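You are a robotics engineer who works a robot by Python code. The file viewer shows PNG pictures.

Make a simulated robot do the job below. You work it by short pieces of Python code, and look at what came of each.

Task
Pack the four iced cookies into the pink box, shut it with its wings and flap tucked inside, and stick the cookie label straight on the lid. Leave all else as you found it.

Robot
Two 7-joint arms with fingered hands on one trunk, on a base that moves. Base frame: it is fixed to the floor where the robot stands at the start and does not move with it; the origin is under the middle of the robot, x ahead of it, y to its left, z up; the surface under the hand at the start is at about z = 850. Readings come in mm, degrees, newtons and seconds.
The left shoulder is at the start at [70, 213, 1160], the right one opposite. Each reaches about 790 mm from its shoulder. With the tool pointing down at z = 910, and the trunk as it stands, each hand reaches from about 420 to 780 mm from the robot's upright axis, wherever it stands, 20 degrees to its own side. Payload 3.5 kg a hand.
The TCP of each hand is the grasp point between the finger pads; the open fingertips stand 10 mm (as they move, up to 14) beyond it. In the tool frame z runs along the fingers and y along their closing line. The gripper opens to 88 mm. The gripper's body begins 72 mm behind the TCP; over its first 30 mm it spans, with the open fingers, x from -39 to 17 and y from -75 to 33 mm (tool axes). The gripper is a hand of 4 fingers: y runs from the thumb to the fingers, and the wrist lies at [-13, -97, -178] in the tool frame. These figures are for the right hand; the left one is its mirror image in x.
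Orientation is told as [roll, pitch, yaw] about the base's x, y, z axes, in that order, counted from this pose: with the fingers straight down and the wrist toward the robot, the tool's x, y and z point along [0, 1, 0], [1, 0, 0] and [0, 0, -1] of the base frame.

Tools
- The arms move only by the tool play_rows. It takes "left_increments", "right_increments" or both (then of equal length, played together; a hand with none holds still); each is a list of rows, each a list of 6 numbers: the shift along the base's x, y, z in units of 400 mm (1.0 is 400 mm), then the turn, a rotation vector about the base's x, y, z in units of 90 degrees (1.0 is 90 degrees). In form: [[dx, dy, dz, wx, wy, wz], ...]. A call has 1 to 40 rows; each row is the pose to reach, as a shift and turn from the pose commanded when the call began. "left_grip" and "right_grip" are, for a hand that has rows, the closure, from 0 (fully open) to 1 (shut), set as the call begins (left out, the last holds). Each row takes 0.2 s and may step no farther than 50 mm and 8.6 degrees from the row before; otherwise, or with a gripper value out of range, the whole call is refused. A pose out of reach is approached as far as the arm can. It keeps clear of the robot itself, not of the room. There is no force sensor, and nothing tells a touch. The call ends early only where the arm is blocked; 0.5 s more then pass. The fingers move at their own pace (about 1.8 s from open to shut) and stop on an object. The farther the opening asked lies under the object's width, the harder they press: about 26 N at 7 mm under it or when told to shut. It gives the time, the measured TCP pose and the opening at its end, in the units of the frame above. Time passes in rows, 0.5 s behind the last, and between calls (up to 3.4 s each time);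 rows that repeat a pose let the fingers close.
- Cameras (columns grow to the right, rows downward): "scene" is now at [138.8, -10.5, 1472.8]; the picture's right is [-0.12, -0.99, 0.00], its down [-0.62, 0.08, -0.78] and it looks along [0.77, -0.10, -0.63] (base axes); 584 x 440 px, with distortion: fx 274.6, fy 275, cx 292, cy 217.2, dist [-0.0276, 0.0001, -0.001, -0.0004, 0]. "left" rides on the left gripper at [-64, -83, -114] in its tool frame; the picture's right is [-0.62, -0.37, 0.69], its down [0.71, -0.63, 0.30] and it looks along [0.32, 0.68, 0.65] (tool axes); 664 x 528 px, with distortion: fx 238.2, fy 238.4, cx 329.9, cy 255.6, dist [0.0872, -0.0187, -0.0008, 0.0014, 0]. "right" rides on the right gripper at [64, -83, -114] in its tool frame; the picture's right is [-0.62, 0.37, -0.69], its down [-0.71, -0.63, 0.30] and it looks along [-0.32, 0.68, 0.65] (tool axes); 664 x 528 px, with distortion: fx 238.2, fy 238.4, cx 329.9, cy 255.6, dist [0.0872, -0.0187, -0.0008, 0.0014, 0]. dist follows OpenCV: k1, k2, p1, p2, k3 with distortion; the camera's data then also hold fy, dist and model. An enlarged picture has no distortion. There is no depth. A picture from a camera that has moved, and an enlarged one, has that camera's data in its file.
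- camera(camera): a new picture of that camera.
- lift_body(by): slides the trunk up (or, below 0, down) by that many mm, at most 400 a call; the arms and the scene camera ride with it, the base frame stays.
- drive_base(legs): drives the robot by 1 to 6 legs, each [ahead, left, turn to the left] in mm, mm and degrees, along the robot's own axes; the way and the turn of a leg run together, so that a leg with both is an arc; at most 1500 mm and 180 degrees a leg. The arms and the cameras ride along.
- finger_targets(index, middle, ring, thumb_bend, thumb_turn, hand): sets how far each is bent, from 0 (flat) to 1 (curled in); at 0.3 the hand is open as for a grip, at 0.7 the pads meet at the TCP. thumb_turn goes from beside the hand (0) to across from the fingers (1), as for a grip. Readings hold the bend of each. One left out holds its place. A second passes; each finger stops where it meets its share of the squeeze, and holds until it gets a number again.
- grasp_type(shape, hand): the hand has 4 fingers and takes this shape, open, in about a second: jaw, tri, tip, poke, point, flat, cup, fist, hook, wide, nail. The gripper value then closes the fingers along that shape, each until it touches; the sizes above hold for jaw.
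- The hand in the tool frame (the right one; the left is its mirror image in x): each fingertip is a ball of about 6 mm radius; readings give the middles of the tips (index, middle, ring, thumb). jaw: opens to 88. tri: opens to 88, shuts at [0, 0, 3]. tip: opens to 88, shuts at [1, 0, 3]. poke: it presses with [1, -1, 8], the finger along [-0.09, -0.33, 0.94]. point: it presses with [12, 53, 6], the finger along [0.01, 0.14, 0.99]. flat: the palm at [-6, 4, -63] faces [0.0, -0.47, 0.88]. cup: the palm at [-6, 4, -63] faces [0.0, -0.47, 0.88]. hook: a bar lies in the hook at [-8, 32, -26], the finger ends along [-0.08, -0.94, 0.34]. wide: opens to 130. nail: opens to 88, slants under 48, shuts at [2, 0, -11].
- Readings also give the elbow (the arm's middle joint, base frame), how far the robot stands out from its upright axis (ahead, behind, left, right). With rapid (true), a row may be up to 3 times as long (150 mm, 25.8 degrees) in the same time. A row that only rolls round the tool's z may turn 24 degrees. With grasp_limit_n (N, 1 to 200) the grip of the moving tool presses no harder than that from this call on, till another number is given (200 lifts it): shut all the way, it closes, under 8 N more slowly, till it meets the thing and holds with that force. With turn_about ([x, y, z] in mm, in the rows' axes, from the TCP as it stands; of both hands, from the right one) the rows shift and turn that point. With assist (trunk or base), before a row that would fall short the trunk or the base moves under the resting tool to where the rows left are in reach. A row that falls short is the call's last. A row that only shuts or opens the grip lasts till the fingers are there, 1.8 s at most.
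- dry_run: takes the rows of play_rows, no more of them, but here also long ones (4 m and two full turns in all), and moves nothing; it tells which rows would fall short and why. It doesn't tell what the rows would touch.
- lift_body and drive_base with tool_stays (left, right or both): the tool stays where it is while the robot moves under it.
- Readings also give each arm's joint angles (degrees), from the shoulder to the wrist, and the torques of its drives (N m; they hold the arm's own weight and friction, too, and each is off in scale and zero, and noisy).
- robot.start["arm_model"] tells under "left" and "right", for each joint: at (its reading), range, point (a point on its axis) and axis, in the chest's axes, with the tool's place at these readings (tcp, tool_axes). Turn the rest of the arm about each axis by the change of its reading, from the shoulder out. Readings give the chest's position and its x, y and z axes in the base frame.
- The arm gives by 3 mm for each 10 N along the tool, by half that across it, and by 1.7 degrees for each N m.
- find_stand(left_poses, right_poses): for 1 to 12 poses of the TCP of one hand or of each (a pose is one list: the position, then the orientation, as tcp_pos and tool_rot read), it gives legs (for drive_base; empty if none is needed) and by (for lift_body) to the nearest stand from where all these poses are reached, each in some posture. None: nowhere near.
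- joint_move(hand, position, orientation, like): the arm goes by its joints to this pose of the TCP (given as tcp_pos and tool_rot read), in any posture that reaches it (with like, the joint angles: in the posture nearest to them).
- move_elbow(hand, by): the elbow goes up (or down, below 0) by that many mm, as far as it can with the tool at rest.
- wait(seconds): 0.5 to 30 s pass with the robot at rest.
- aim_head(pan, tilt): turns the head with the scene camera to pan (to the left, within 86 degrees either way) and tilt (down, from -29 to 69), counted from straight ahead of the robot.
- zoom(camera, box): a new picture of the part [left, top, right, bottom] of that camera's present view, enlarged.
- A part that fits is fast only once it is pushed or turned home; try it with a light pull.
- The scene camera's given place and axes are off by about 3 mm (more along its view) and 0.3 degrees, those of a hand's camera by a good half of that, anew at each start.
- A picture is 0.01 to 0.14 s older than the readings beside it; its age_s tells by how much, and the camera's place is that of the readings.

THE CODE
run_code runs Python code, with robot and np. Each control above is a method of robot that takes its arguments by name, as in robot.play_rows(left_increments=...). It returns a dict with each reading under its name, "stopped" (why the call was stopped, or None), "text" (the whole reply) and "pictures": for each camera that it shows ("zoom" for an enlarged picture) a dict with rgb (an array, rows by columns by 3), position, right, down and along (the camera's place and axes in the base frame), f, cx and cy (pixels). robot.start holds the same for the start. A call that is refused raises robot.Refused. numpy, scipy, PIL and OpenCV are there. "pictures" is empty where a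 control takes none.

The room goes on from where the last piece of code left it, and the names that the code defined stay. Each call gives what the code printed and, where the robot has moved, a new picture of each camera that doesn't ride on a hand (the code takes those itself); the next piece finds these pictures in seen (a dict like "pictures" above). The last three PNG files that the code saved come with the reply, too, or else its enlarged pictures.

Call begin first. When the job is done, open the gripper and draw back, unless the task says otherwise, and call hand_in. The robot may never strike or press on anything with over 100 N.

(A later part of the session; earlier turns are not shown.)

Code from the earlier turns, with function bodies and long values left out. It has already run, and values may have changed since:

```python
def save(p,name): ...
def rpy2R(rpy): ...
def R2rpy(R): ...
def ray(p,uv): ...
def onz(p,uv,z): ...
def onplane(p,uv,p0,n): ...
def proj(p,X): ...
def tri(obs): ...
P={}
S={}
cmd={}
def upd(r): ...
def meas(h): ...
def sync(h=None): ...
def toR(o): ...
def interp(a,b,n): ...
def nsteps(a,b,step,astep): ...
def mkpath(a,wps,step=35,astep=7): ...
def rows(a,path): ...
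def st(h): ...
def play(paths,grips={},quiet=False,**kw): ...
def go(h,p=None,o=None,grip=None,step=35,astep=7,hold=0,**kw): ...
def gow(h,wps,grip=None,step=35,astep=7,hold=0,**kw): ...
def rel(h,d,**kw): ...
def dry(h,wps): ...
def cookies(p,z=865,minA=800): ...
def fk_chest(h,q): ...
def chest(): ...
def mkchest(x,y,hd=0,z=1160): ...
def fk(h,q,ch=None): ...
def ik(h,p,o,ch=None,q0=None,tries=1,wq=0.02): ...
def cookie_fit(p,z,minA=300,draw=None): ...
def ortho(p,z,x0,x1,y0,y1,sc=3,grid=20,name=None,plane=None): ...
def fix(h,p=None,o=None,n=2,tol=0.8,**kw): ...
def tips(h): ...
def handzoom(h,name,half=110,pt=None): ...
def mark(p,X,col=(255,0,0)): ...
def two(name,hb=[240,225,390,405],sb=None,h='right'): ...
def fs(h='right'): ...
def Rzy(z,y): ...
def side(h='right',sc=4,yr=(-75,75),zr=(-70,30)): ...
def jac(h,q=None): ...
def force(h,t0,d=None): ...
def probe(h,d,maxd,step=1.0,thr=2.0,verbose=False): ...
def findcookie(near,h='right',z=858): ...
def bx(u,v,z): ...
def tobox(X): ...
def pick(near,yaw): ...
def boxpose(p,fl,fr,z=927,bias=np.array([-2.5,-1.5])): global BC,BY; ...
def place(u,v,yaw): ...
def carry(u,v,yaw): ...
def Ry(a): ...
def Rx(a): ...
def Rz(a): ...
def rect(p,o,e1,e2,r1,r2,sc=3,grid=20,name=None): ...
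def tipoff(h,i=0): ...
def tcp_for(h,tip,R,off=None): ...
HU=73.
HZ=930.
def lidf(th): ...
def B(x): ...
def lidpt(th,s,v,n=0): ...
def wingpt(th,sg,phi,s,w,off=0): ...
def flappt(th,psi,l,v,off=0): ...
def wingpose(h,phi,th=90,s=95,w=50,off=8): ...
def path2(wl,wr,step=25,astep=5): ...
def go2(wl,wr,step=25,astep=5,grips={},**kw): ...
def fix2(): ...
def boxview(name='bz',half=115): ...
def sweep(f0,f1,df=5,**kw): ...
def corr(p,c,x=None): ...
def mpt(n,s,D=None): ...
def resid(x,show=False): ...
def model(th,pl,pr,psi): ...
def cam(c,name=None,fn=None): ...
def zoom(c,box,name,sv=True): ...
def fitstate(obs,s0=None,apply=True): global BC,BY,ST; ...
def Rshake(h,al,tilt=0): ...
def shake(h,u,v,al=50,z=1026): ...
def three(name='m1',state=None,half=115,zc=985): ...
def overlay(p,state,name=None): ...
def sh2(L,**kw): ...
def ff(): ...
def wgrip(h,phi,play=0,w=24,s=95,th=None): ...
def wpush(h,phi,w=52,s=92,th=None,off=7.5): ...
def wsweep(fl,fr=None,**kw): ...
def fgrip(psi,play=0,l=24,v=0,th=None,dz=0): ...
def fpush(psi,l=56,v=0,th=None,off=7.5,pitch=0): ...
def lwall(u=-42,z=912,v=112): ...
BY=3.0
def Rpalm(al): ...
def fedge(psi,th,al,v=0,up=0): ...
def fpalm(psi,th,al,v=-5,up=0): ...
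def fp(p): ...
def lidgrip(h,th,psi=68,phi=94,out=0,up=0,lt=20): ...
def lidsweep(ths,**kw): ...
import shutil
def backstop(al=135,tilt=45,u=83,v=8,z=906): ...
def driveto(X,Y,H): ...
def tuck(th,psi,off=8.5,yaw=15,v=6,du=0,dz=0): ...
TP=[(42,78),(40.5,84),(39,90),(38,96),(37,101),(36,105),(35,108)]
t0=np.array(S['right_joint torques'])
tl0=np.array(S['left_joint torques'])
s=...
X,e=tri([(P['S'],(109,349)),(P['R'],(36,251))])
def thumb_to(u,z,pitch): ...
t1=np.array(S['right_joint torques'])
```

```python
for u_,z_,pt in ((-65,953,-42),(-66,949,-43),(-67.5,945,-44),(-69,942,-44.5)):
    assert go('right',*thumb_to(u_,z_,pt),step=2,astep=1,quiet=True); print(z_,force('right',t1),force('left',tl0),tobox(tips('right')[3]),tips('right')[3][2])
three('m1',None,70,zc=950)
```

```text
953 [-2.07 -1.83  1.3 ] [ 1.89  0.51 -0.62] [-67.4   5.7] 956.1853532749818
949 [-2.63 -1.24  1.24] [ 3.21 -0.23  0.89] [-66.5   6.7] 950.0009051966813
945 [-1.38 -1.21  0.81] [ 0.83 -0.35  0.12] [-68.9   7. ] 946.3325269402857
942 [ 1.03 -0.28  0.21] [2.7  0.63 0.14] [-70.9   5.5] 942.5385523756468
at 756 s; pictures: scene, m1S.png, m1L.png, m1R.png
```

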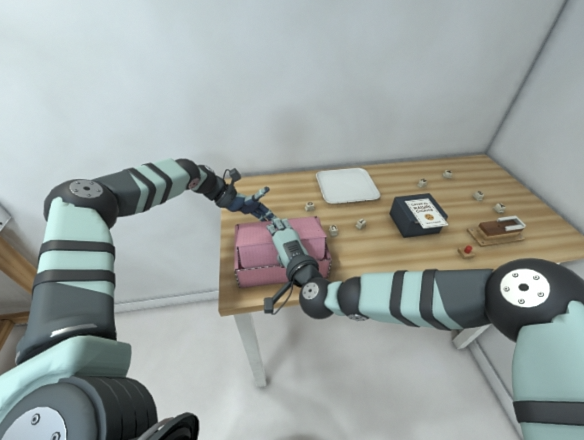

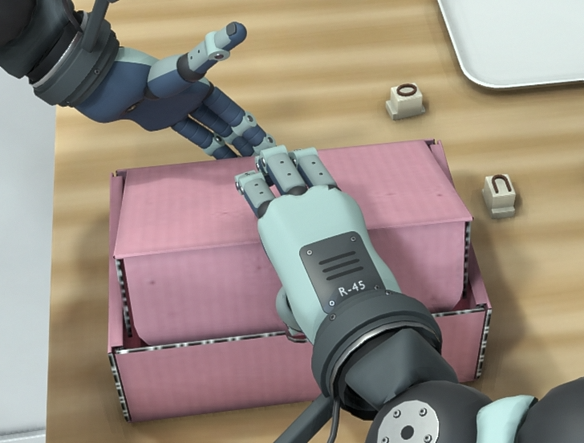

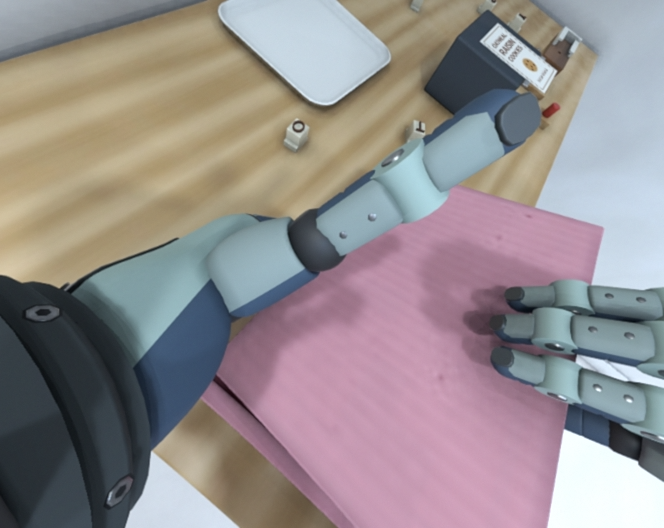

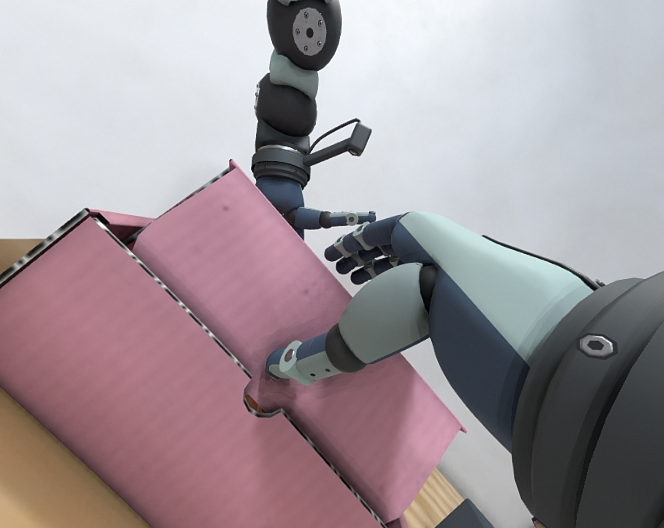

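```python
BC=np.array([553.4,419.5,0]); BY=2.4
T0=cmd['right'][0]+cmd['right'][1]@np.array([0,-41.4,3.1]); print(tobox(T0),T0[2])
def thumbR(T,pitch,yaw): 
    R=Rz(BY)@rpy2R([0,pitch,yaw]); return tcp_for('right',T,R,[0,-41.4,3.1]),R
assert gow('right',[thumbR(T0+[-1,0,-1.5],-36,12),thumbR(T0+[-2,0,-2.5],-27,8)],step=2,astep=1.5)
print(tobox(tips('right')),tips('right')[:,2])
assert gow('right',[thumbR(T0+[-10,0,-1],-27,4),thumbR(T0+[-26,0,6],-27,0)],step=2,astep=1.5)
print(tobox(tips('right')),tips('right')[:,2])
three('m1',None,70,zc=950)
```

```text
[-71.5   6.1] 942.0
right pos [514.  429.9 962. ] rot [  0.  -27.   10.5] w 71.4 err [-0.6  0.9  0.9] q [101 -10  69  86  27  40 -45]
[[ -2.6  22.3]
 [  0.4   8.9]
 [  1.5  -5.5]
 [-74.7   7. ]] [978.47 977.68 979.99 940.35]
right pos [492.5 425.5 969.6] rot [ -0.3 -27.2   2.7] w 72.4 err [1.4 1.4 0. ] q [ 98 -11  77  90  44  51 -35]
[[-23.3  13.7]
 [-22.1   0.1]
 [-23.1 -14.4]
 [-96.6   8.3]] [986.18 985.45 987.83 947.82]
at 762 s; pictures: scene, m1S.png, m1L.png, m1R.png
```

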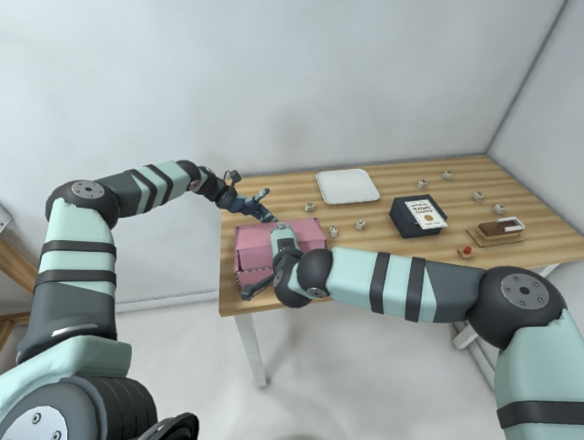

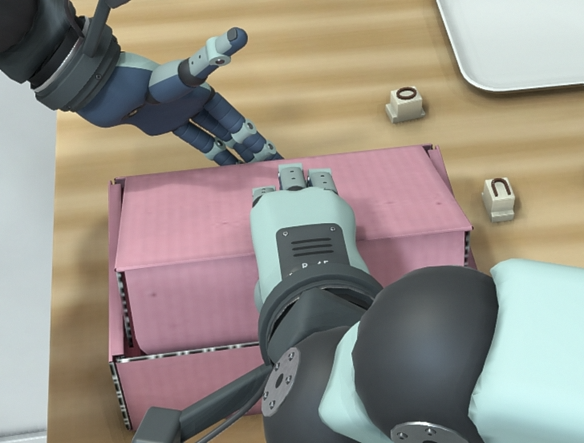

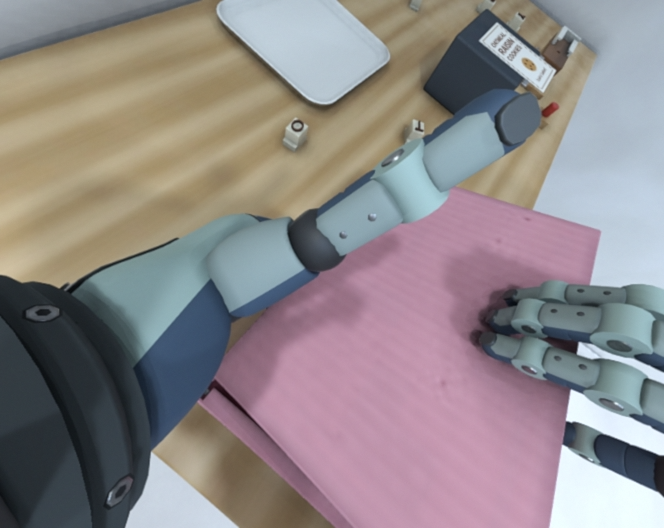

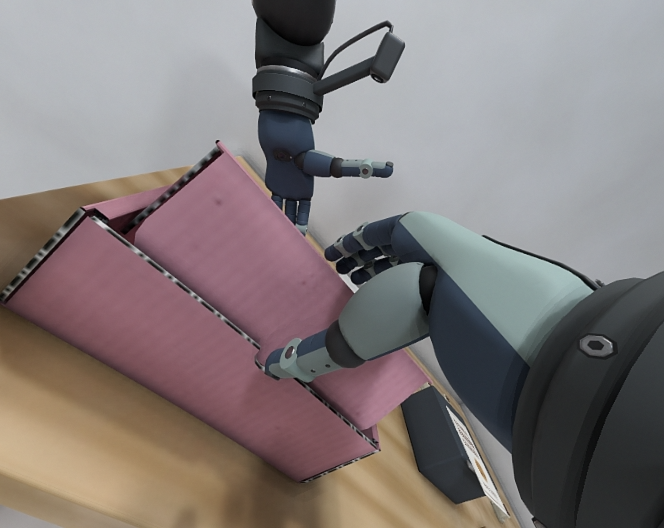

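```python
s=fitstate({'S':dict(FL=(109,358),FLb=(126,428),lidL=(115,270),lidR=(473,229),BR=(439,147),BL=(109,181)),'L':dict(lidR=(600,231)),'R':dict(FL=(84,208),FLb=(5,301),FR=(381,449),FRb=(303,482),lidL=(218,141),lidR=(430,384))},s0=[548,419,2.4,23,89,89,105])
F0=tips('right')[1]; ub=tobox(F0); sF=np.hypot(HU-ub[0],F0[2]-HZ); print(ub,sF,np.degrees(np.arctan2(F0[2]-HZ,HU-ub[0])))
def lidpress(th,s=103,pitch=-24,off=7.5):
    R=Rz(BY)@rpy2R([0,pitch,0]); return tcp_for('right',B(lidpt(th,s,0,-off)),R,[-8.6,41.4,3.0]),R
t1=np.array(S['right_joint torques'])
for th in (22,18,14,10,7,4,2,0):
    assert go('right',*lidpress(th),step=2.5,astep=1,quiet=True); f=force('right',t1); print(th,f,tips('right')[1][2],S['right_bend'][:3])
    if f[2]>14: break
three('m1',None,70,zc=930)
```

```text
state x,y,yaw,lid,wingL,wingR,flap [550.3 420.    3.1  24.7  89.   89.  105. ] res [1.3 1.6 2.2 1.5 2.6 0.9 3.1 2.1 1.2 2.1 2.8 1.  4.8]
[-19.   -0.2] 107.4188634175719 31.078552908330323
22 [0.12 0.22 3.79] 977.8021329952961 [0.38, 0.38, 0.38]
18 [ 0.32 -0.48  3.32] 970.6473591093636 [0.37, 0.37, 0.38]
14 [ 2.53 -0.14  1.59] 963.4183275540944 [0.38, 0.38, 0.38]
10 [1.89 0.16 1.38] 955.4486954749927 [0.39, 0.38, 0.38]
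7 [ 0.28 -0.53  2.71] 952.832496283757 [0.38, 0.38, 0.38]
4 [ 1.18 -0.17  1.67] 946.4639559345276 [0.38, 0.38, 0.38]
2 [-0.44 -0.06  2.73] 942.4656663964066 [0.38, 0.38, 0.38]
0 [0.59 0.05 1.85] 938.0873595803137 [0.38, 0.38, 0.38]
at 770 s; pictures: scene, m1S.png, m1L.png, m1R.png
```

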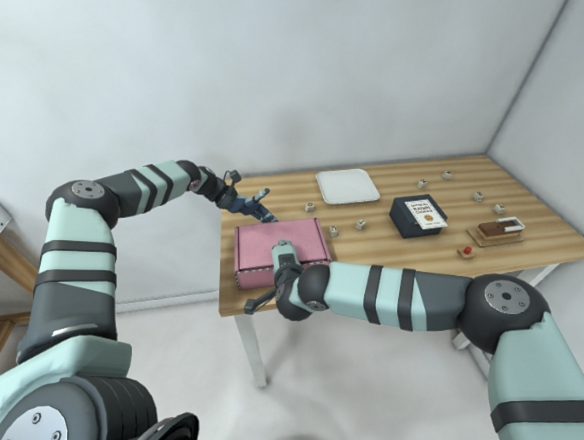

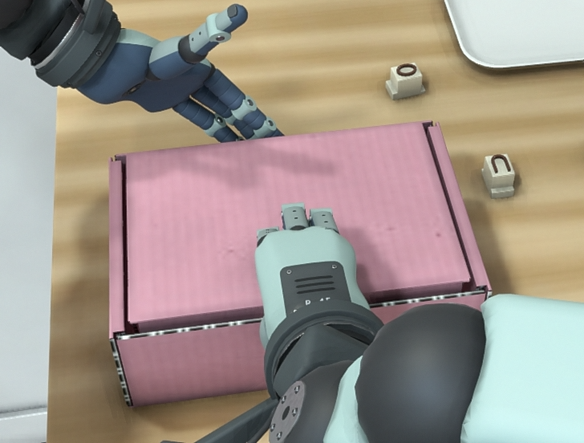

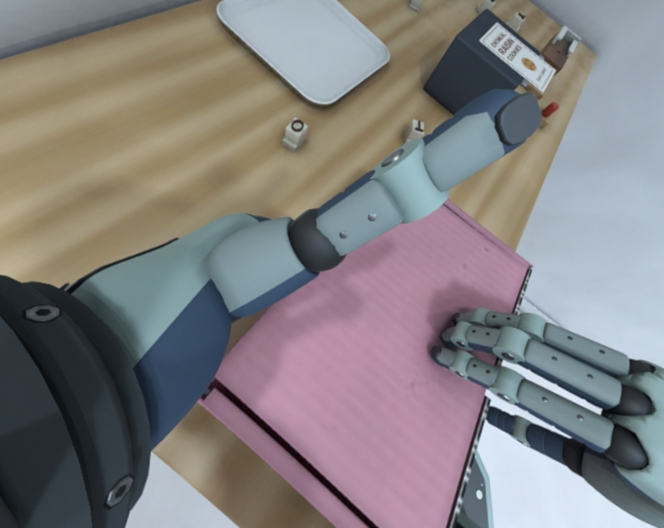

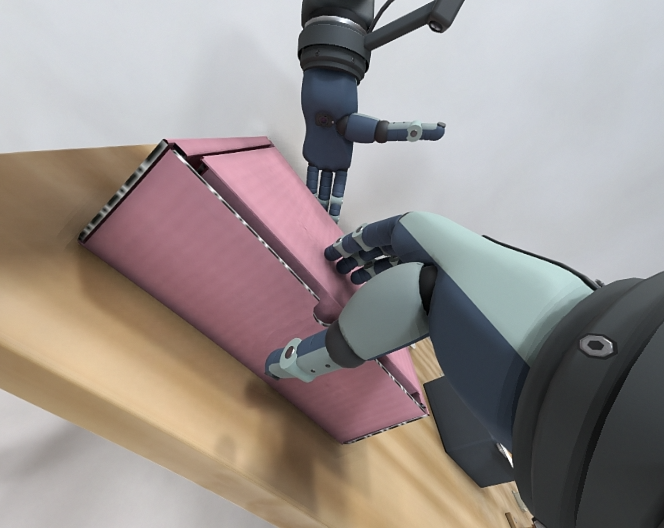

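```python
hit,log=probe('right',[0,0,-1],8,step=0.8,thr=4.0); print(log, tips('right')[:3,2])
upd(robot.wait(seconds=2))
three('m1',None,70,zc=930); shutil.copy('m1R.png','heldR.png')
t2=np.array(S['right_joint torques'])
for i in range(5):
    rel('right',[0,0,3],step=1.5,quiet=True); print(force('right',t2)[2].round(1),tips('right')[1][2].round(1))
rel('right',[-5,0,30],step=5)
three('m2',None,70,zc=930)
```

```text
[(0.8, 924.4, 0.3), (1.6, 922.6, -0.7), (2.4, 922.7, -0.2), (3.2, 921.2, -0.5), (4.0, 922.0, -0.2), (4.8, 921.6, -0.3), (5.6, 918.7, 0.1), (6.4, 918.4, 1.4), (7.2, 919.4, 1.4), (8.0, 919.5, 2.1)] [933.48 933.61 935.88]
-4.1 933.7
-5.9 935.9
-6.5 937.4
-6.2 941.9
-6.3 944.6
right pos [474.4 424.5 961.9] rot [ -0.3 -24.1   3.1] w 72.5 err [-1.4 -0.3  1.5] q [ 96 -10  78  92  48  51 -34]
at 784 s; pictures: scene, m2S.png, m2L.png, m2R.png
```

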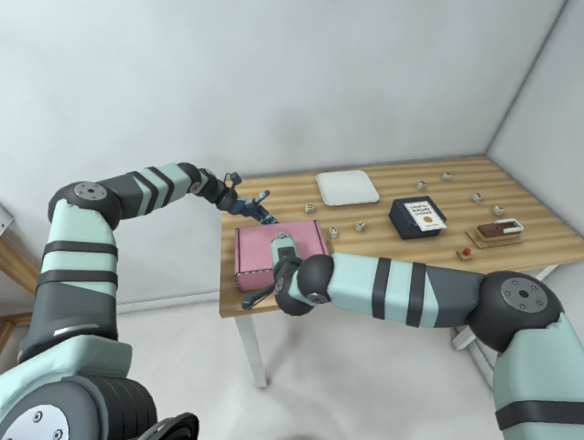

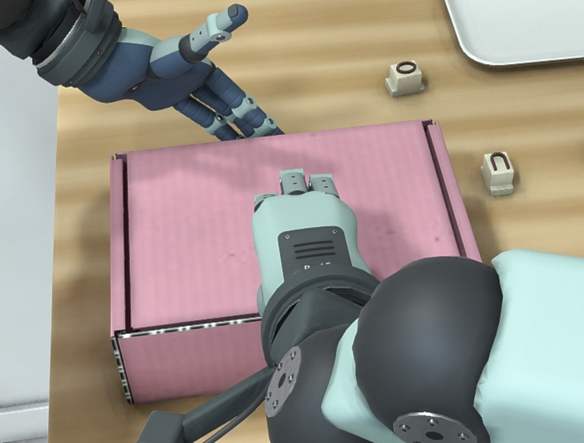

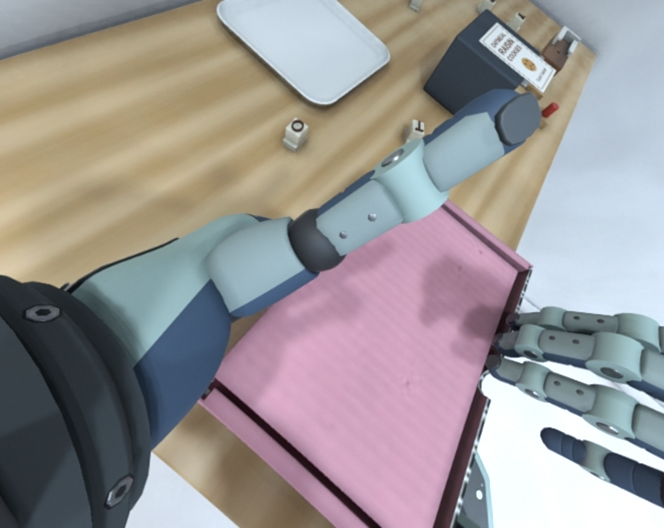

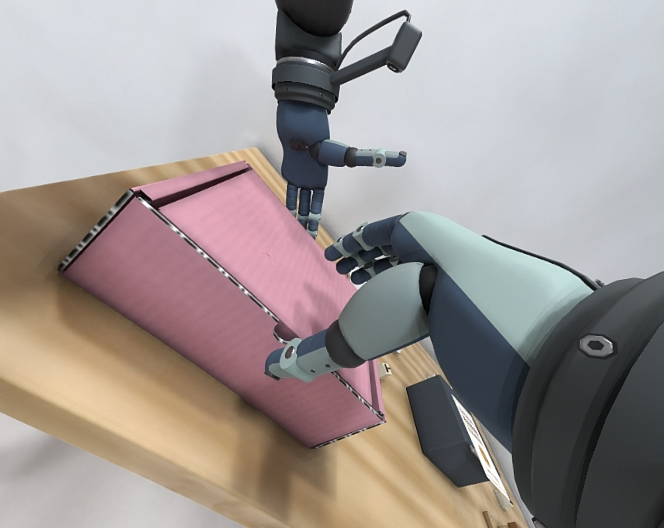

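```python
p0,R=cmd['left']
assert gow('left',[(p0+[15,0,5],R),(p0+[25,20,90],R),(p0+[0,150,170],Rz(BY)@rpy2R([0,-35,-85]))],step=12,astep=4)
upd(robot.grasp_type(shape='jaw',hand='left'))
assert gow('right',[(cmd['right'][0]+[-10,-30,70],None),([470,170,1060],rpy2R([0,-30,0]))],step=15,astep=3)
p=cam('scene','s5'); uv=proj(p,[bx(0,0,900)])[0]
zoom('scene',[uv[0]-62,uv[1]-50,uv[0]+62,uv[1]+50],'c1')
```

```text
left pos [ 595.   600.9 1112.1] rot [ -0.3 -35.4 -82. ] w 127.0 err [ 0.4 -0.1  0.7] q [ 172   85   17   79   39  -58 -114]
right pos [ 471.4  168.9 1062.1] rot [  0.  -30.2   0.2] w 72.5 err [ 1.4 -1.1  2.1] q [103  34  80 107  29  33 -62]
at 798 s; pictures: scene, s5.png, c1.png
```

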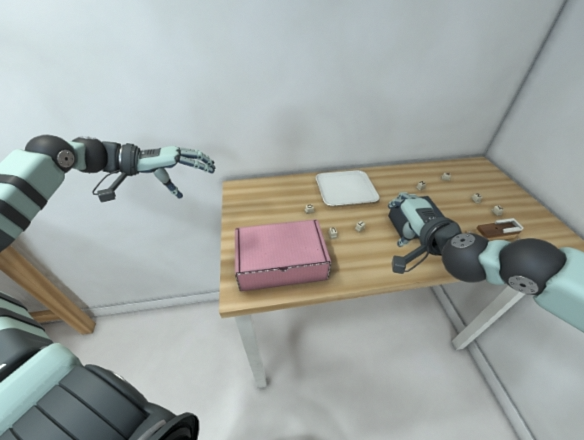

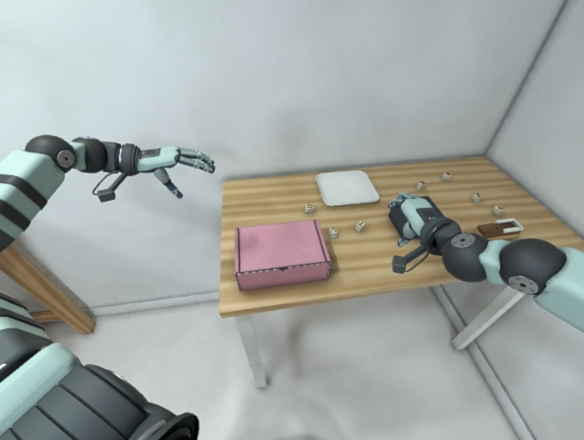

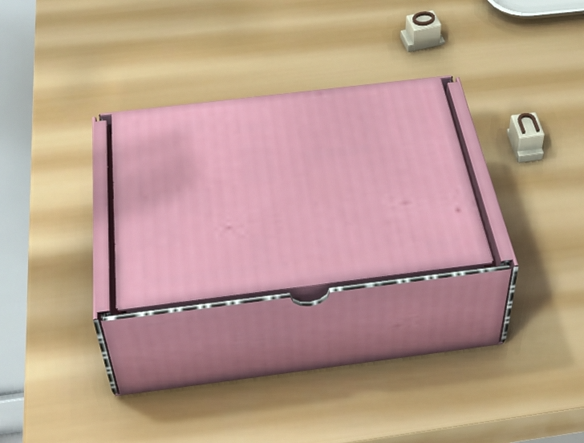

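```python
driveto(-70,170,0)
upd(robot.aim_head(pan=-12,tilt=42)); sync(); st('left'); st('right')
assert go('right',[480,-150,1010],[0,-40,0],step=20,astep=4)
p=cam('scene','s6'); uv=proj(p,[[620,-10,910]])[0]
zoom('scene',[uv[0]-45,uv[1]-36,uv[0]+45,uv[1]+36],'d1')
p=cam('right','d2f'); uv=proj(p,[[620,-10,910]])[0]; print(uv)
zoom('right',[max(0,uv[0]-130),max(0,uv[1]-105),uv[0]+130,uv[1]+105],'d2');
```

```text
None [-67.4, 172.6, -0.4]
left pos [ 412.2  607.1 1112.7] rot [ -0.3 -35.3 -51.6] w 80.1 err [0. 0. 0.] q [ 171   86   18   79   40  -58 -115]
right pos [ 523.   172.5 1062.5] rot [  0.  -30.3  30.6] w 72.5 err [0. 0. 0.] q [103  34  80 107  29  33 -62]
right pos [ 481.  -150.5 1009.4] rot [ -0.1 -39.9   0. ] w 72.5 err [ 1.  -0.5 -0.6] q [ 96  83  64 124  -9  40 -93]
[129.64 202.66]
at 811 s; pictures: scene, d1.png, d2f.png, d2.png
```

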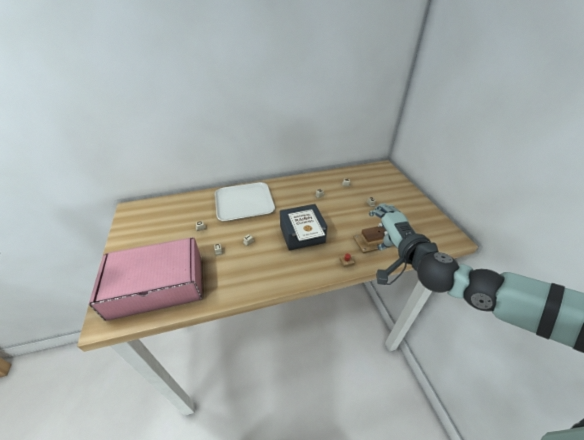

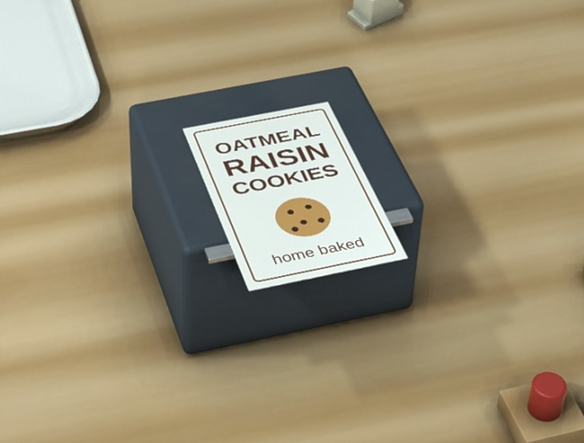

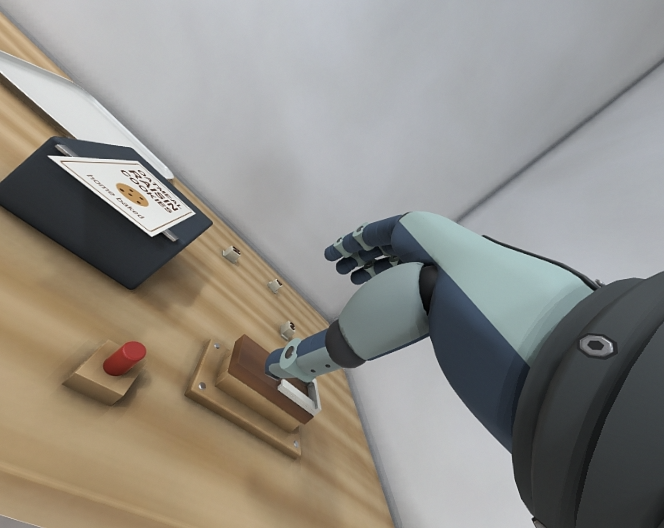

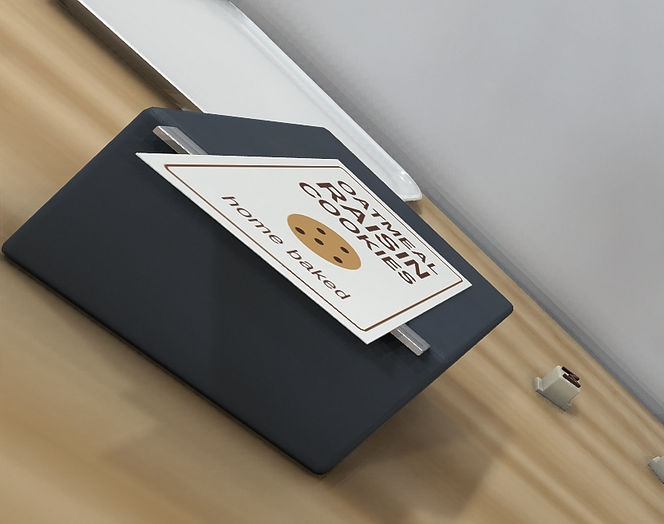

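```python
d1,d2=P['d1'],P['d2']
LC={}
for n,a,b in [('NL',(247,291),(136,153)),('NR',(408,259),(366,344)),('FR',(328,101),(472,284)),('FL',(183,128),(337,159)),('barL',(207,258),(155,133)),('barR',(412,219),(421,353)),('dFRb',(413,305),(321,474)),('dFLb',(187,353),(2,251)),('dBRt',(349,67),(513,308)),('dBLt',(130,106),(324,128))]:
    X,e=tri([(d1,a),(d2,b)]); LC[n]=X; print(n,X,e)
print(np.linalg.norm(LC['NL']-LC['NR']),np.linalg.norm(LC['FL']-LC['NL']),np.linalg.norm(LC['FR']-LC['NR']))
print('button',tri([(d1,(548,381)),(P['d2f'],(134,349))]))
```

```text
NL [565.73  24.83 923.67] [0.1, 0.1]
NR [569.05 -51.86 924.14] [0.1, 0.1]
FR [682.98 -44.89 925.28] [0.3, 0.3]
FL [678.62  31.07 924.78] [0.3, 0.3]
barL [592.04  37.9  919.91] [1.0, 1.0]
barR [595.86 -62.36 921.83] [0.2, 0.2]
dFRb [602.41 -71.06 852.75] [0.3, 0.3]
dFLb [597.5   46.23 850.12] [0.3, 0.3]
dBRt [710.73 -64.12 922.09] [0.2, 0.2]
dBLt [703.79  53.21 922.35] [0.1, 0.1]
76.75612216824403 113.07436549257625 114.14825279612641
button (array([ 521.58, -108.39,  877.9 ]), [0.8, 0.8])
at 811 s; pictures: none, as the robot has not moved
```

```python
LY=3.3; ln=(LC['NL']+LC['NR'])/2; ex=Rz(LY)@np.array([1.,0,0]); ey=Rz(LY)@np.array([0,1.,0])
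def lab(d,pitch=-72,dz=0): 
    R=Rz(LY)@rpy2R([0,pitch,0]); return tcp_for('right',ln+ex*d+[0,0,0.3+dz],R,[-1,-1.5,2.7]),R
for b in [(-70,170,0,1160),(-100,150,0,1060),(-100,150,0,1000),(-130,130,0,1000),(-130,170,0,1040),(-100,80,0,1000)]:
    ch=mkchest(*b); q0=[60,30,90,90,0,60,-60]; print(b)
    for d,dz in ((-40,0),(11,0),(0,80)):
        q,e=ik('right',*lab(d,dz=dz),ch,q0=q0,tries=2); q0=q; print('   ',q.round(0),round(e,1),[x.round(0) for x in fk('right',q,ch)[2][3:]])
```

```text
(-70, 170, 0, 1160)
    [  45.   39.   83.   90.  -77.   18. -135.] 0.0 [array([ 170., -208.,  985.]), array([268., -58., 852.]), array([327., -39., 889.]), array([379., -36., 907.])]
    [  48.   34.   86.   77.  -69.   18. -127.] 0.0 [array([ 190., -185.,  986.]), array([318., -57., 855.]), array([378., -36., 889.]), array([430., -33., 907.])]
    [  55.   43.   88.   95.  -66.   26. -135.] 0.0 [array([ 191., -221., 1024.]), array([314., -62., 927.]), array([367., -37., 969.]), array([419., -34., 987.])]
(-100, 150, 0, 1060)
    [  57.   42.   87.  101.  -68.   29. -140.] 0.0 [array([ 166., -239.,  928.]), array([278., -64., 843.]), array([327., -39., 889.]), array([379., -36., 907.])]
    [  59.   37.   90.   87.  -59.   28. -130.] 0.0 [array([ 185., -217.,  931.]), array([326., -65., 848.]), array([378., -36., 889.]), array([430., -33., 907.])]
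    [  66.   42.   94.   99.  -53.   37. -133.] 0.0 [array([ 186., -241.,  967.]), array([324., -71., 923.]), array([367., -37., 969.]), array([419., -34., 987.])]
(-100, 150, 0, 1000)
    [  63.   45.   91.  108.  -63.   36. -141.] 0.0 [array([ 171., -252.,  895.]), array([285., -68., 839.]), array([327., -39., 889.]), array([379., -36., 907.])]
    [  65.   40.   93.   95.  -53.   34. -131.] 0.0 [array([ 189., -232.,  899.]), array([332., -69., 845.]), array([378., -36., 889.]), array([430., -33., 907.])]
    [  72.   44.   98.  103.  -43.   42. -130.] 0.0 [array([ 188., -249.,  935.]), array([329., -76., 922.]), array([367., -37., 969.]), array([419., -34., 987.])]
(-130, 130, 0, 1000)
    [  69.   40.   85.   99.  -62.   38. -135.] 0.0 [array([ 166., -249.,  910.]), array([286., -73., 841.]), array([327., -39., 889.]), array([379., -36., 907.])]
    [  70.   34.   87.   85.  -52.   35. -125.] 0.0 [array([ 182., -225.,  912.]), array([332., -73., 848.]), array([378., -36., 889.]), array([430., -33., 907.])]
    [  78.   39.   92.   94.  -42.   42. -124.] 0.0 [array([ 180., -245.,  949.]), array([328., -79., 926.]), array([367., -37., 969.]), array([419., -34., 987.])]
(-130, 170, 0, 1040)
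    [  64.   44.   84.   96.  -62.   31. -130.] 0.0 [array([ 145., -226.,  935.]), array([278., -70., 846.]), array([327., -39., 889.]), array([379., -36., 907.])]
    [  66.   38.   87.   81.  -53.   28. -121.] 0.0 [array([ 166., -200.,  936.]), array([325., -68., 852.]), array([378., -36., 889.]), array([430., -33., 907.])]
    [  73.   43.   91.   93.  -45.   36. -122.] 0.0 [array([ 162., -225.,  974.]), array([321., -75., 929.]), array([367., -37., 969.]), array([419., -34., 987.])]
(-100, 80, 0, 1000)
    [  63.   32.   89.  103.  -70.   40. -152.] 0.0 [array([ 205., -264.,  880.]), array([289., -63., 833.]), array([327., -39., 889.]), array([379., -36., 907.])]
    [  65.   29.   92.   90.  -59.   38. -139.] 0.0 [array([ 215., -249.,  887.]), array([337., -67., 839.]), array([378., -36., 889.]), array([430., -33., 907.])]
    [  72.   32.   97.   99.  -51.   47. -140.] 0.0 [array([ 222., -264.,  923.]), array([336., -72., 915.]), array([367., -37., 969.]), array([419., -34., 987.])]
at 811 s; pictures: none, as the robot has not moved
```

```python
print(S.keys())
st('right'); st('left')
```

```text
dict_keys(['stopped', 'text', 'clock', 'left_tcp_pos', 'left_tool_rot', 'left_gripper_width', 'left_shape', 'left_bend', 'left_fingertips', 'left_joint angles', 'left_joint torques', 'left_elbow', 'right_tcp_pos', 'right_tool_rot', 'right_gripper_width', 'right_shape', 'right_bend', 'right_fingertips', 'right_joint angles', 'right_joint torques', 'right_elbow', 'trunk travel left (down, up)', 'robot x, y, heading', 'stands out', 'chest position', 'chest axes', 'head pan, tilt', 'arm_model', "left joints allow a turn about the tool's z of", 'last', 'left hand out of reach, approached as far as the arm can', 'right hand out of reach, approached as far as the arm can', "right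 joints allow a turn about the tool's z of"])
right pos [ 481.  -150.5 1009.4] rot [ -0.1 -39.9   0. ] w 72.5 err [ 1.  -0.5 -0.6] q [ 96  83  64 124  -9  40 -93]
left pos [ 411.2  607.  1112.2] rot [ -0.2 -35.3 -51.6] w 80.1 err [-1.  -0.1 -0.5] q [ 171   85   18   79   39  -59 -114]
at 811 s; pictures: none, as the robot has not moved
```

```python
p=cam('scene','s_a'); 
uv=proj(p,[ln+ex*50])[0]; print(uv)
z=zoom('scene',[uv[0]-70,uv[1]-55,uv[0]+70,uv[1]+55],'z_a')
r=cam('right','r_a')
print(ln,ex,ey,LY,LC)
print(S['trunk travel left (down, up)'],S['stands out'],S['chest position'])
```

```text
[306.51 225.8 ]
[567.39 -13.52 923.91] [1.   0.06 0.  ] [-0.06  1.    0.  ] 3.3 {'NL': array([565.73,  24.83, 923.67]), 'NR': array([569.05, -51.86, 924.14]), 'FR': array([682.98, -44.89, 925.28]), 'FL': array([678.62,  31.07, 924.78]), 'barL': array([592.04,  37.9 , 919.91]), 'barR': array([595.86, -62.36, 921.83]), 'dFRb': array([602.41, -71.06, 852.75]), 'dFLb': array([597.5 ,  46.23, 850.12]), 'dBRt': array([710.73, -64.12, 922.09]), 'dBLt': array([703.79,  53.21, 922.35])}
[-737.0, 103.0] [593.0, 265.0, 636.0, 570.0] [-67.0, 175.6, 1170.6]
at 814 s; pictures: s_a.png, z_a.png, r_a.png
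```

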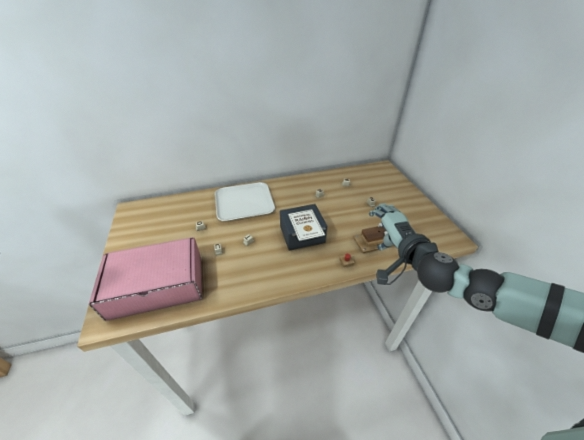

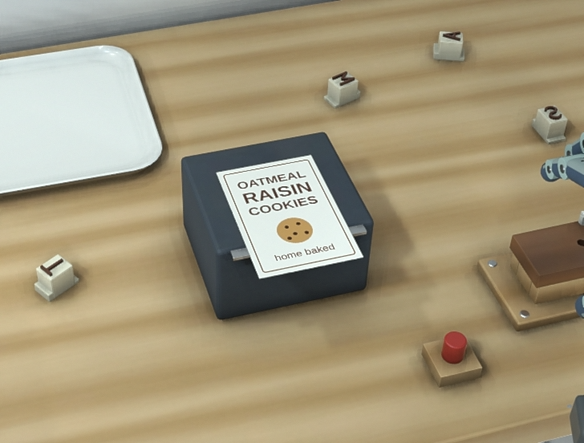

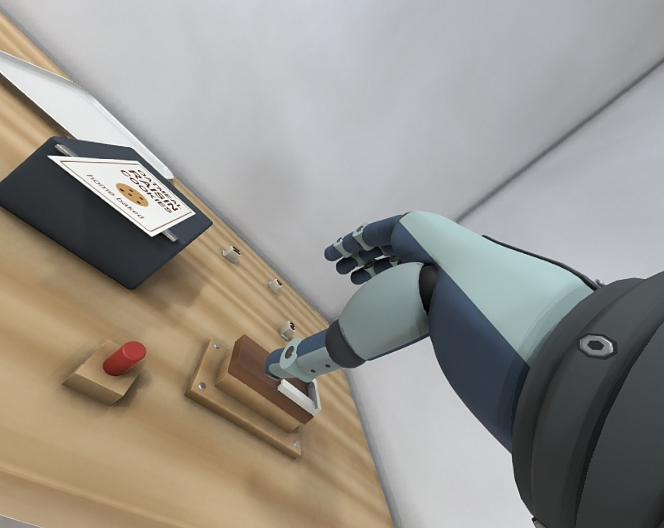

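```python
for d,dz in [(-60,40),(-40,0),(11,0),(11,80)]:
    p,R=lab(d,dz=dz); print(d,dz,p.round(1),np.round(R2rpy(R),1))
r=dry('right',[([470,-60,1010],[0,-55,2]),lab(-60,dz=40),lab(-40),lab(11),lab(11,dz=80)])
```

```text
-60 40 [505.3 -16.1 966.5] [  0.  -72.    3.3]
-40 0 [525.3 -14.9 926.5] [  0.  -72.    3.3]
11 0 [576.2 -12.  926.5] [  0.  -72.    3.3]
11 80 [ 576.2  -12.  1006.5] [  0.  -72.    3.3]
every row is in reach
right fingertips at the last pose, as now bent (base frame): [[593.0, -6.0, 1044.0], [593.0, -20.0, 1044.0], [592.0, -34.0, 1046.0], [567.0, -13.0, 965.0]]
at 816 s; pictures: scene
```

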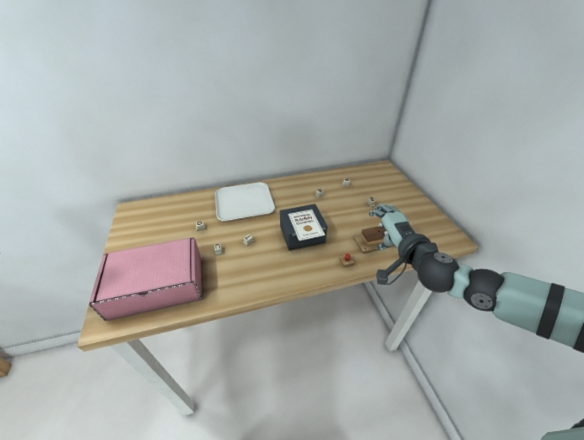

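```python
ok=gow('right',[([470,-60,1010],[0,-55,2]),lab(-60,dz=40)],grip=0.55,step=25,astep=5)
print(ok); print(S['right_elbow']); print(tips('right'))
_,_,pts=fk('right',np.array(S['right_joint angles'])); print(np.round(pts))
r=cam('right','r_b')
p=robot.camera(camera='scene')['pictures']['scene']; uv=proj(p,[ln+[-80,0,0]])[0]
z=zoom('scene',[uv[0]-110,uv[1]-85,uv[0]+110,uv[1]+85],'z_b')
```

```text
right pos [506.4 -14.8 967.3] rot [ -0.4 -72.1   3.8] w 39.6 err [1.1 1.3 0.8] q [  50   44   76  100  -82   21 -140]
True
[171.1, -222.9, 1022.8]
[[516.75  -8.82 990.95]
 [517.41 -22.41 990.82]
 [515.86 -37.62 992.06]
 [500.48 -15.61 942.01]]
[[   1.   30. 1174.]
 [   1.  -38. 1174.]
 [  50.  -99. 1133.]
 [ 175. -223. 1021.]
 [ 251.  -59.  889.]
 [ 307.  -39.  930.]
 [ 359.  -36.  948.]]
at 821 s; pictures: scene, r_b.png, z_b.png
```

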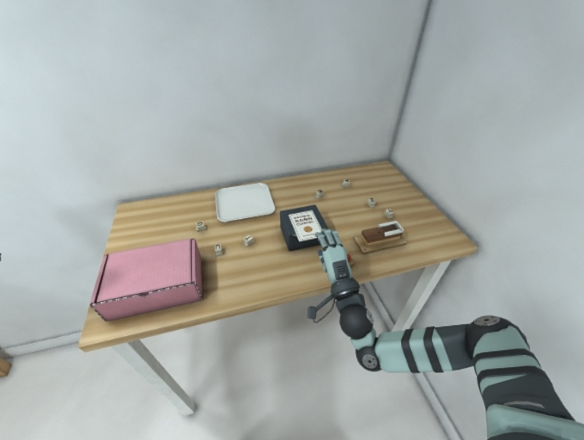

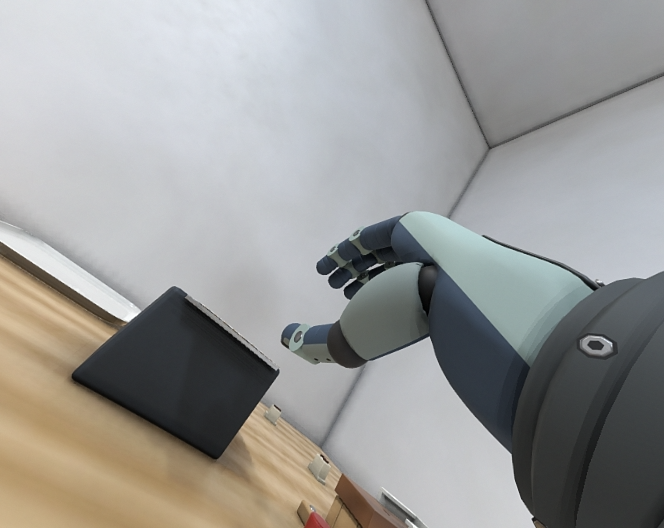

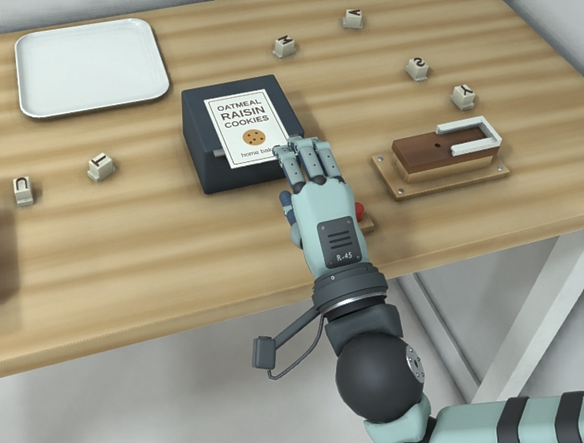

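```python
ok=gow('right',[lab(-45,dz=15),lab(-30,dz=0)],step=15,astep=5)
assert ok
fix('right',n=1)
print(tips('right'))
r=cam('right','r_c')
pts=[LC['NL'],LC['NR'],LC['FR'],LC['FL']]
print(proj(r,pts))
uv=proj(r,[ln])[0]
zz=zoom('right',[uv[0]-110,uv[1]-85,uv[0]+110,uv[1]+85],'rz_c')
p=robot.camera(camera='scene')['pictures']['scene']; uv=proj(p,[ln+[-80,0,0]])[0]
z=zoom('scene',[uv[0]-110,uv[1]-85,uv[0]+110,uv[1]+85],'z_c')
print(proj(zz,pts), r['position'])
```

```text
right pos [536.2 -13.7 925.3] rot [ -0.6 -72.1   3.9] w 39.6 err [ 0.9  0.7 -1.2] q [  41   38   89   85  -73   14 -133]
right pos [536.6 -14.1 927.2] rot [ -0.4 -71.9   3.8] w 39.6 err [1.3 0.3 0.7] q [  42   38   89   86  -73   14 -133]
[[547.03  -8.12 950.81]
 [547.69 -21.7  950.68]
 [546.15 -36.92 951.93]
 [530.59 -14.91 901.93]]
[[257.   261.56]
 [328.23 330.73]
 [276.55 313.65]
 [226.82 268.86]]
[[211.63 152.76]
 [429.73 364.36]
 [271.51 312.14]
 [121.19 174.97]] [400.81  40.07 881.46]
at 825 s; pictures: scene, r_c.png, rz_c.png, z_c.png
```

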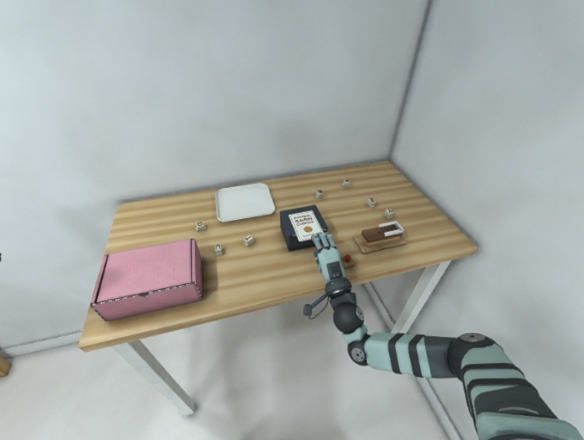

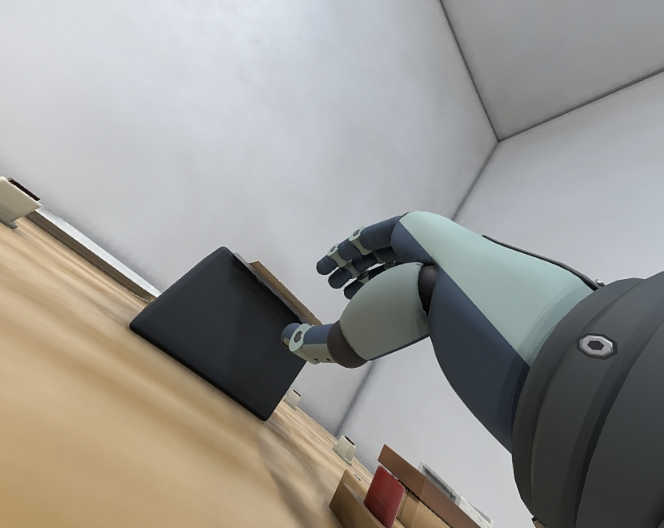

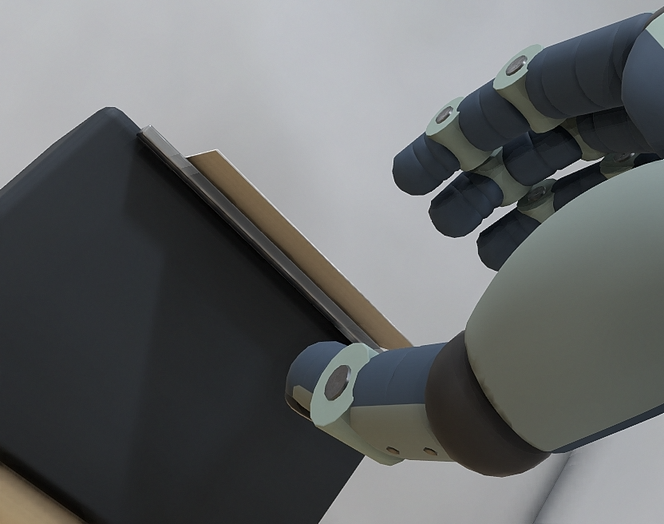

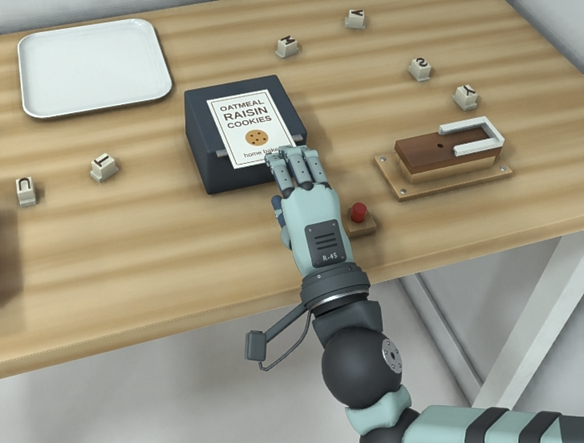

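```python
p,R=lab(11); 
e=meas('right')[0]-cmd['right'][0]; print(e)
ok=go('right',p-np.array([1.0,0.3,0.3]),R,step=10)
assert ok
ok=go('right',grip=1-14/88,hold=3)
print(tips('right'))
r=cam('right','r_d')
uv=proj(r,[ln+ex*10])[0]
zz=zoom('right',[uv[0]-90,uv[1]-70,uv[0]+90,uv[1]+70],'rz_d')
p=robot.camera(camera='scene')['pictures']['scene']; uv=proj(p,[ln+[10,0,0]])[0]
z=zoom('scene',[uv[0]-55,uv[1]-42,uv[0]+55,uv[1]+42],'z_d')
```

```text
[1.32 0.27 0.73]
right pos [575.1 -13.5 928.1] rot [  1.3 -71.6   2.1] w 39.6 err [-0.1 -1.2  1.9] q [  45   34   90   76  -68   14 -127]
right pos [574.6 -13.5 928.3] rot [  1.3 -71.6   2.1] w 16.4 err [-0.6 -1.2  2.1] q [  45   34   90   76  -68   14 -127]
[[582.1   -8.14 939.76]
 [582.5  -22.54 939.59]
 [580.7  -36.28 941.2 ]
 [572.03 -13.85 914.19]]
at 832 s; pictures: scene, r_d.png, rz_d.png, z_d.png
```

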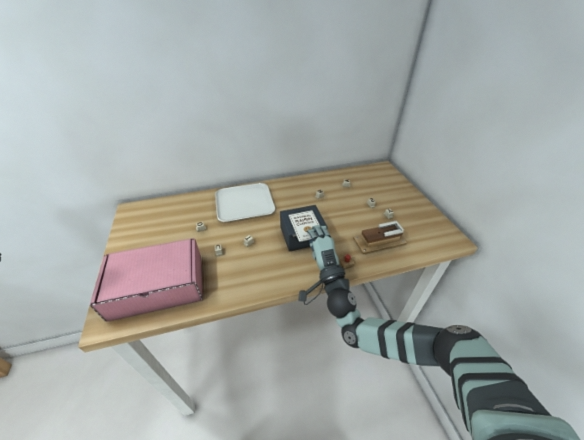

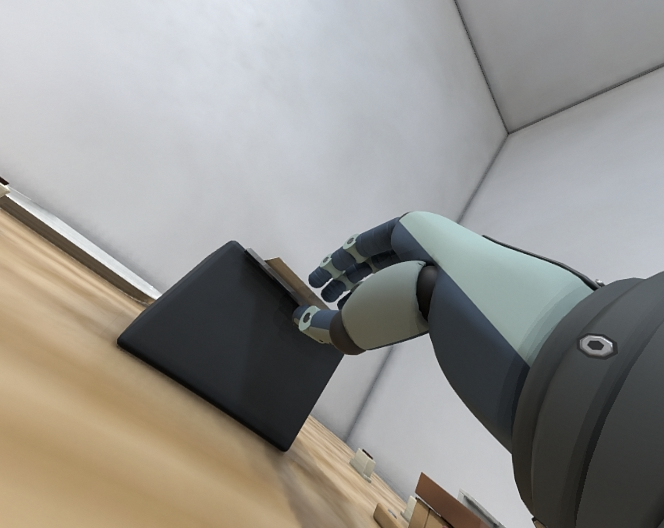

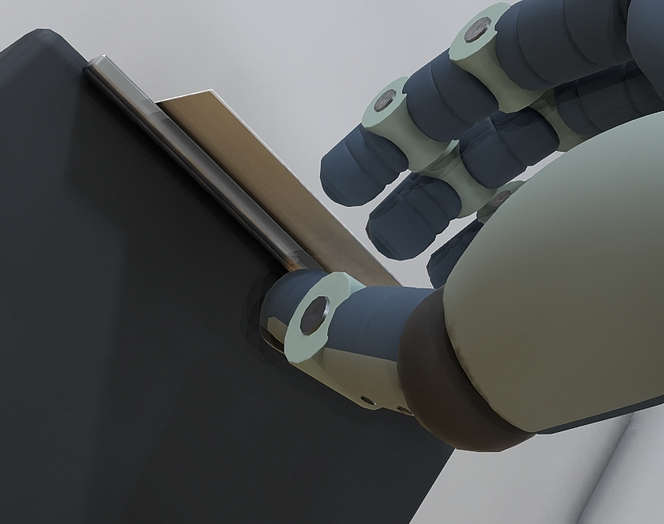

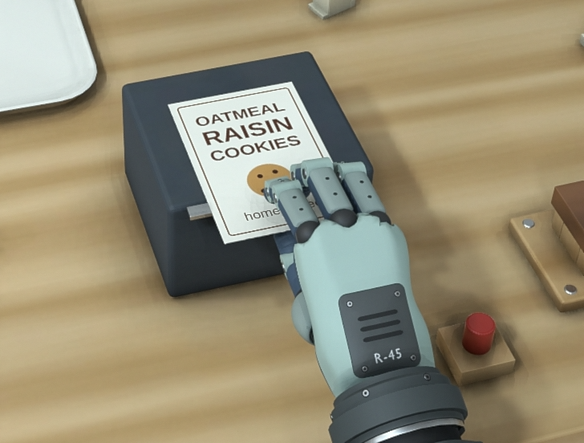

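```python
print(np.round(S['right_joint torques'],2))
_,_,pts=fk('right',np.array(S['right_joint angles'])); print(np.round(pts))
p,R=lab(11.5)
fix('right',p,R,n=2)
print(np.round(S['right_joint torques'],2)); print(tips('right'))
print(S['text'])
```

```text
[10.64  2.57  4.53  2.2  -1.22 -0.39  0.08]
[[   1.   30. 1174.]
 [   1.  -38. 1174.]
 [  53.  -87. 1122.]
 [ 184. -180.  989.]
 [ 314.  -54.  858.]
 [ 376.  -36.  891.]
 [ 428.  -33.  909.]]
right pos [575.3 -13.8 926.7] rot [  0.2 -72.5   3.1] w 16.4 err [-1.4 -1.8  0.2] q [  43   34   93   75  -67   12 -127]
[10.61  2.33  4.21  1.77 -1.22 -0.42  0.13]
[[582.62  -8.38 938.25]
 [583.01 -22.78 938.16]
 [581.17 -36.51 939.81]
 [572.96 -14.22 912.56]]
clock: 835.1
left_tcp_pos: [411.8, 606.2, 1112.4]
left_tool_rot: [-0.2, -35.3, -51.6]
left_gripper_width: 80.1
left_shape: jaw
left_bend: [0.31, 0.3, 0.29, 0.35, 0.97]
left_fingertips: [[-5.3, 48.7, 1.4], [8.8, 49.8, 3.5], [23.3, 51.4, 1.2], [0.2, -50.9, 0.9]]
left_joint angles: [171.1, 85.5, 17.7, 79.2, 39.6, -58.3, -114.9]
left_joint torques: [6.85, -12.54, 9.05, -0.33, -0.87, -0.27, 0.08]
left_elbow: [32.2, 680.3, 1200.8]
right_tcp_pos: [575.3, -13.8, 926.7]
right_tool_rot: [0.2, -72.5, 3.1]
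right_gripper_width: 16.4
right_shape: jaw
right_bend: [0.64, 0.64, 0.63, 0.63, 1.0]
right_fingertips: [[5.0, 13.3, 3.8], [-9.4, 13.1, 3.4], [-23.0, 13.9, 0.4], [-0.3, -14.2, 2.0]]
right_joint angles: [43.2, 33.6, 92.7, 75.0, -67.3, 12.1, -127.4]
right_joint torques: [10.61, 2.33, 4.21, 1.77, -1.22, -0.42, 0.13]
right_elbow: [179.8, -177.4, 983.5]
right joints allow a turn about the tool's z of: [150.0, -190.0]
trunk travel left (down, up): [-737.0, 103.0]
robot x, y, heading: [-67.4, 172.6, -0.4]
stands out: [661.0, 265.0, 637.0, 418.0]
chest position: [-65.3, 175.6, 1173.9]
chest axes: [[1.0, -0.0036, -0.0025], [0.0036, 1.0, -0.0011], [0.0025, 0.0011, 1.0]]
head pan, tilt: [-12.1, 42.0]
at 835 s; pictures: scene
```

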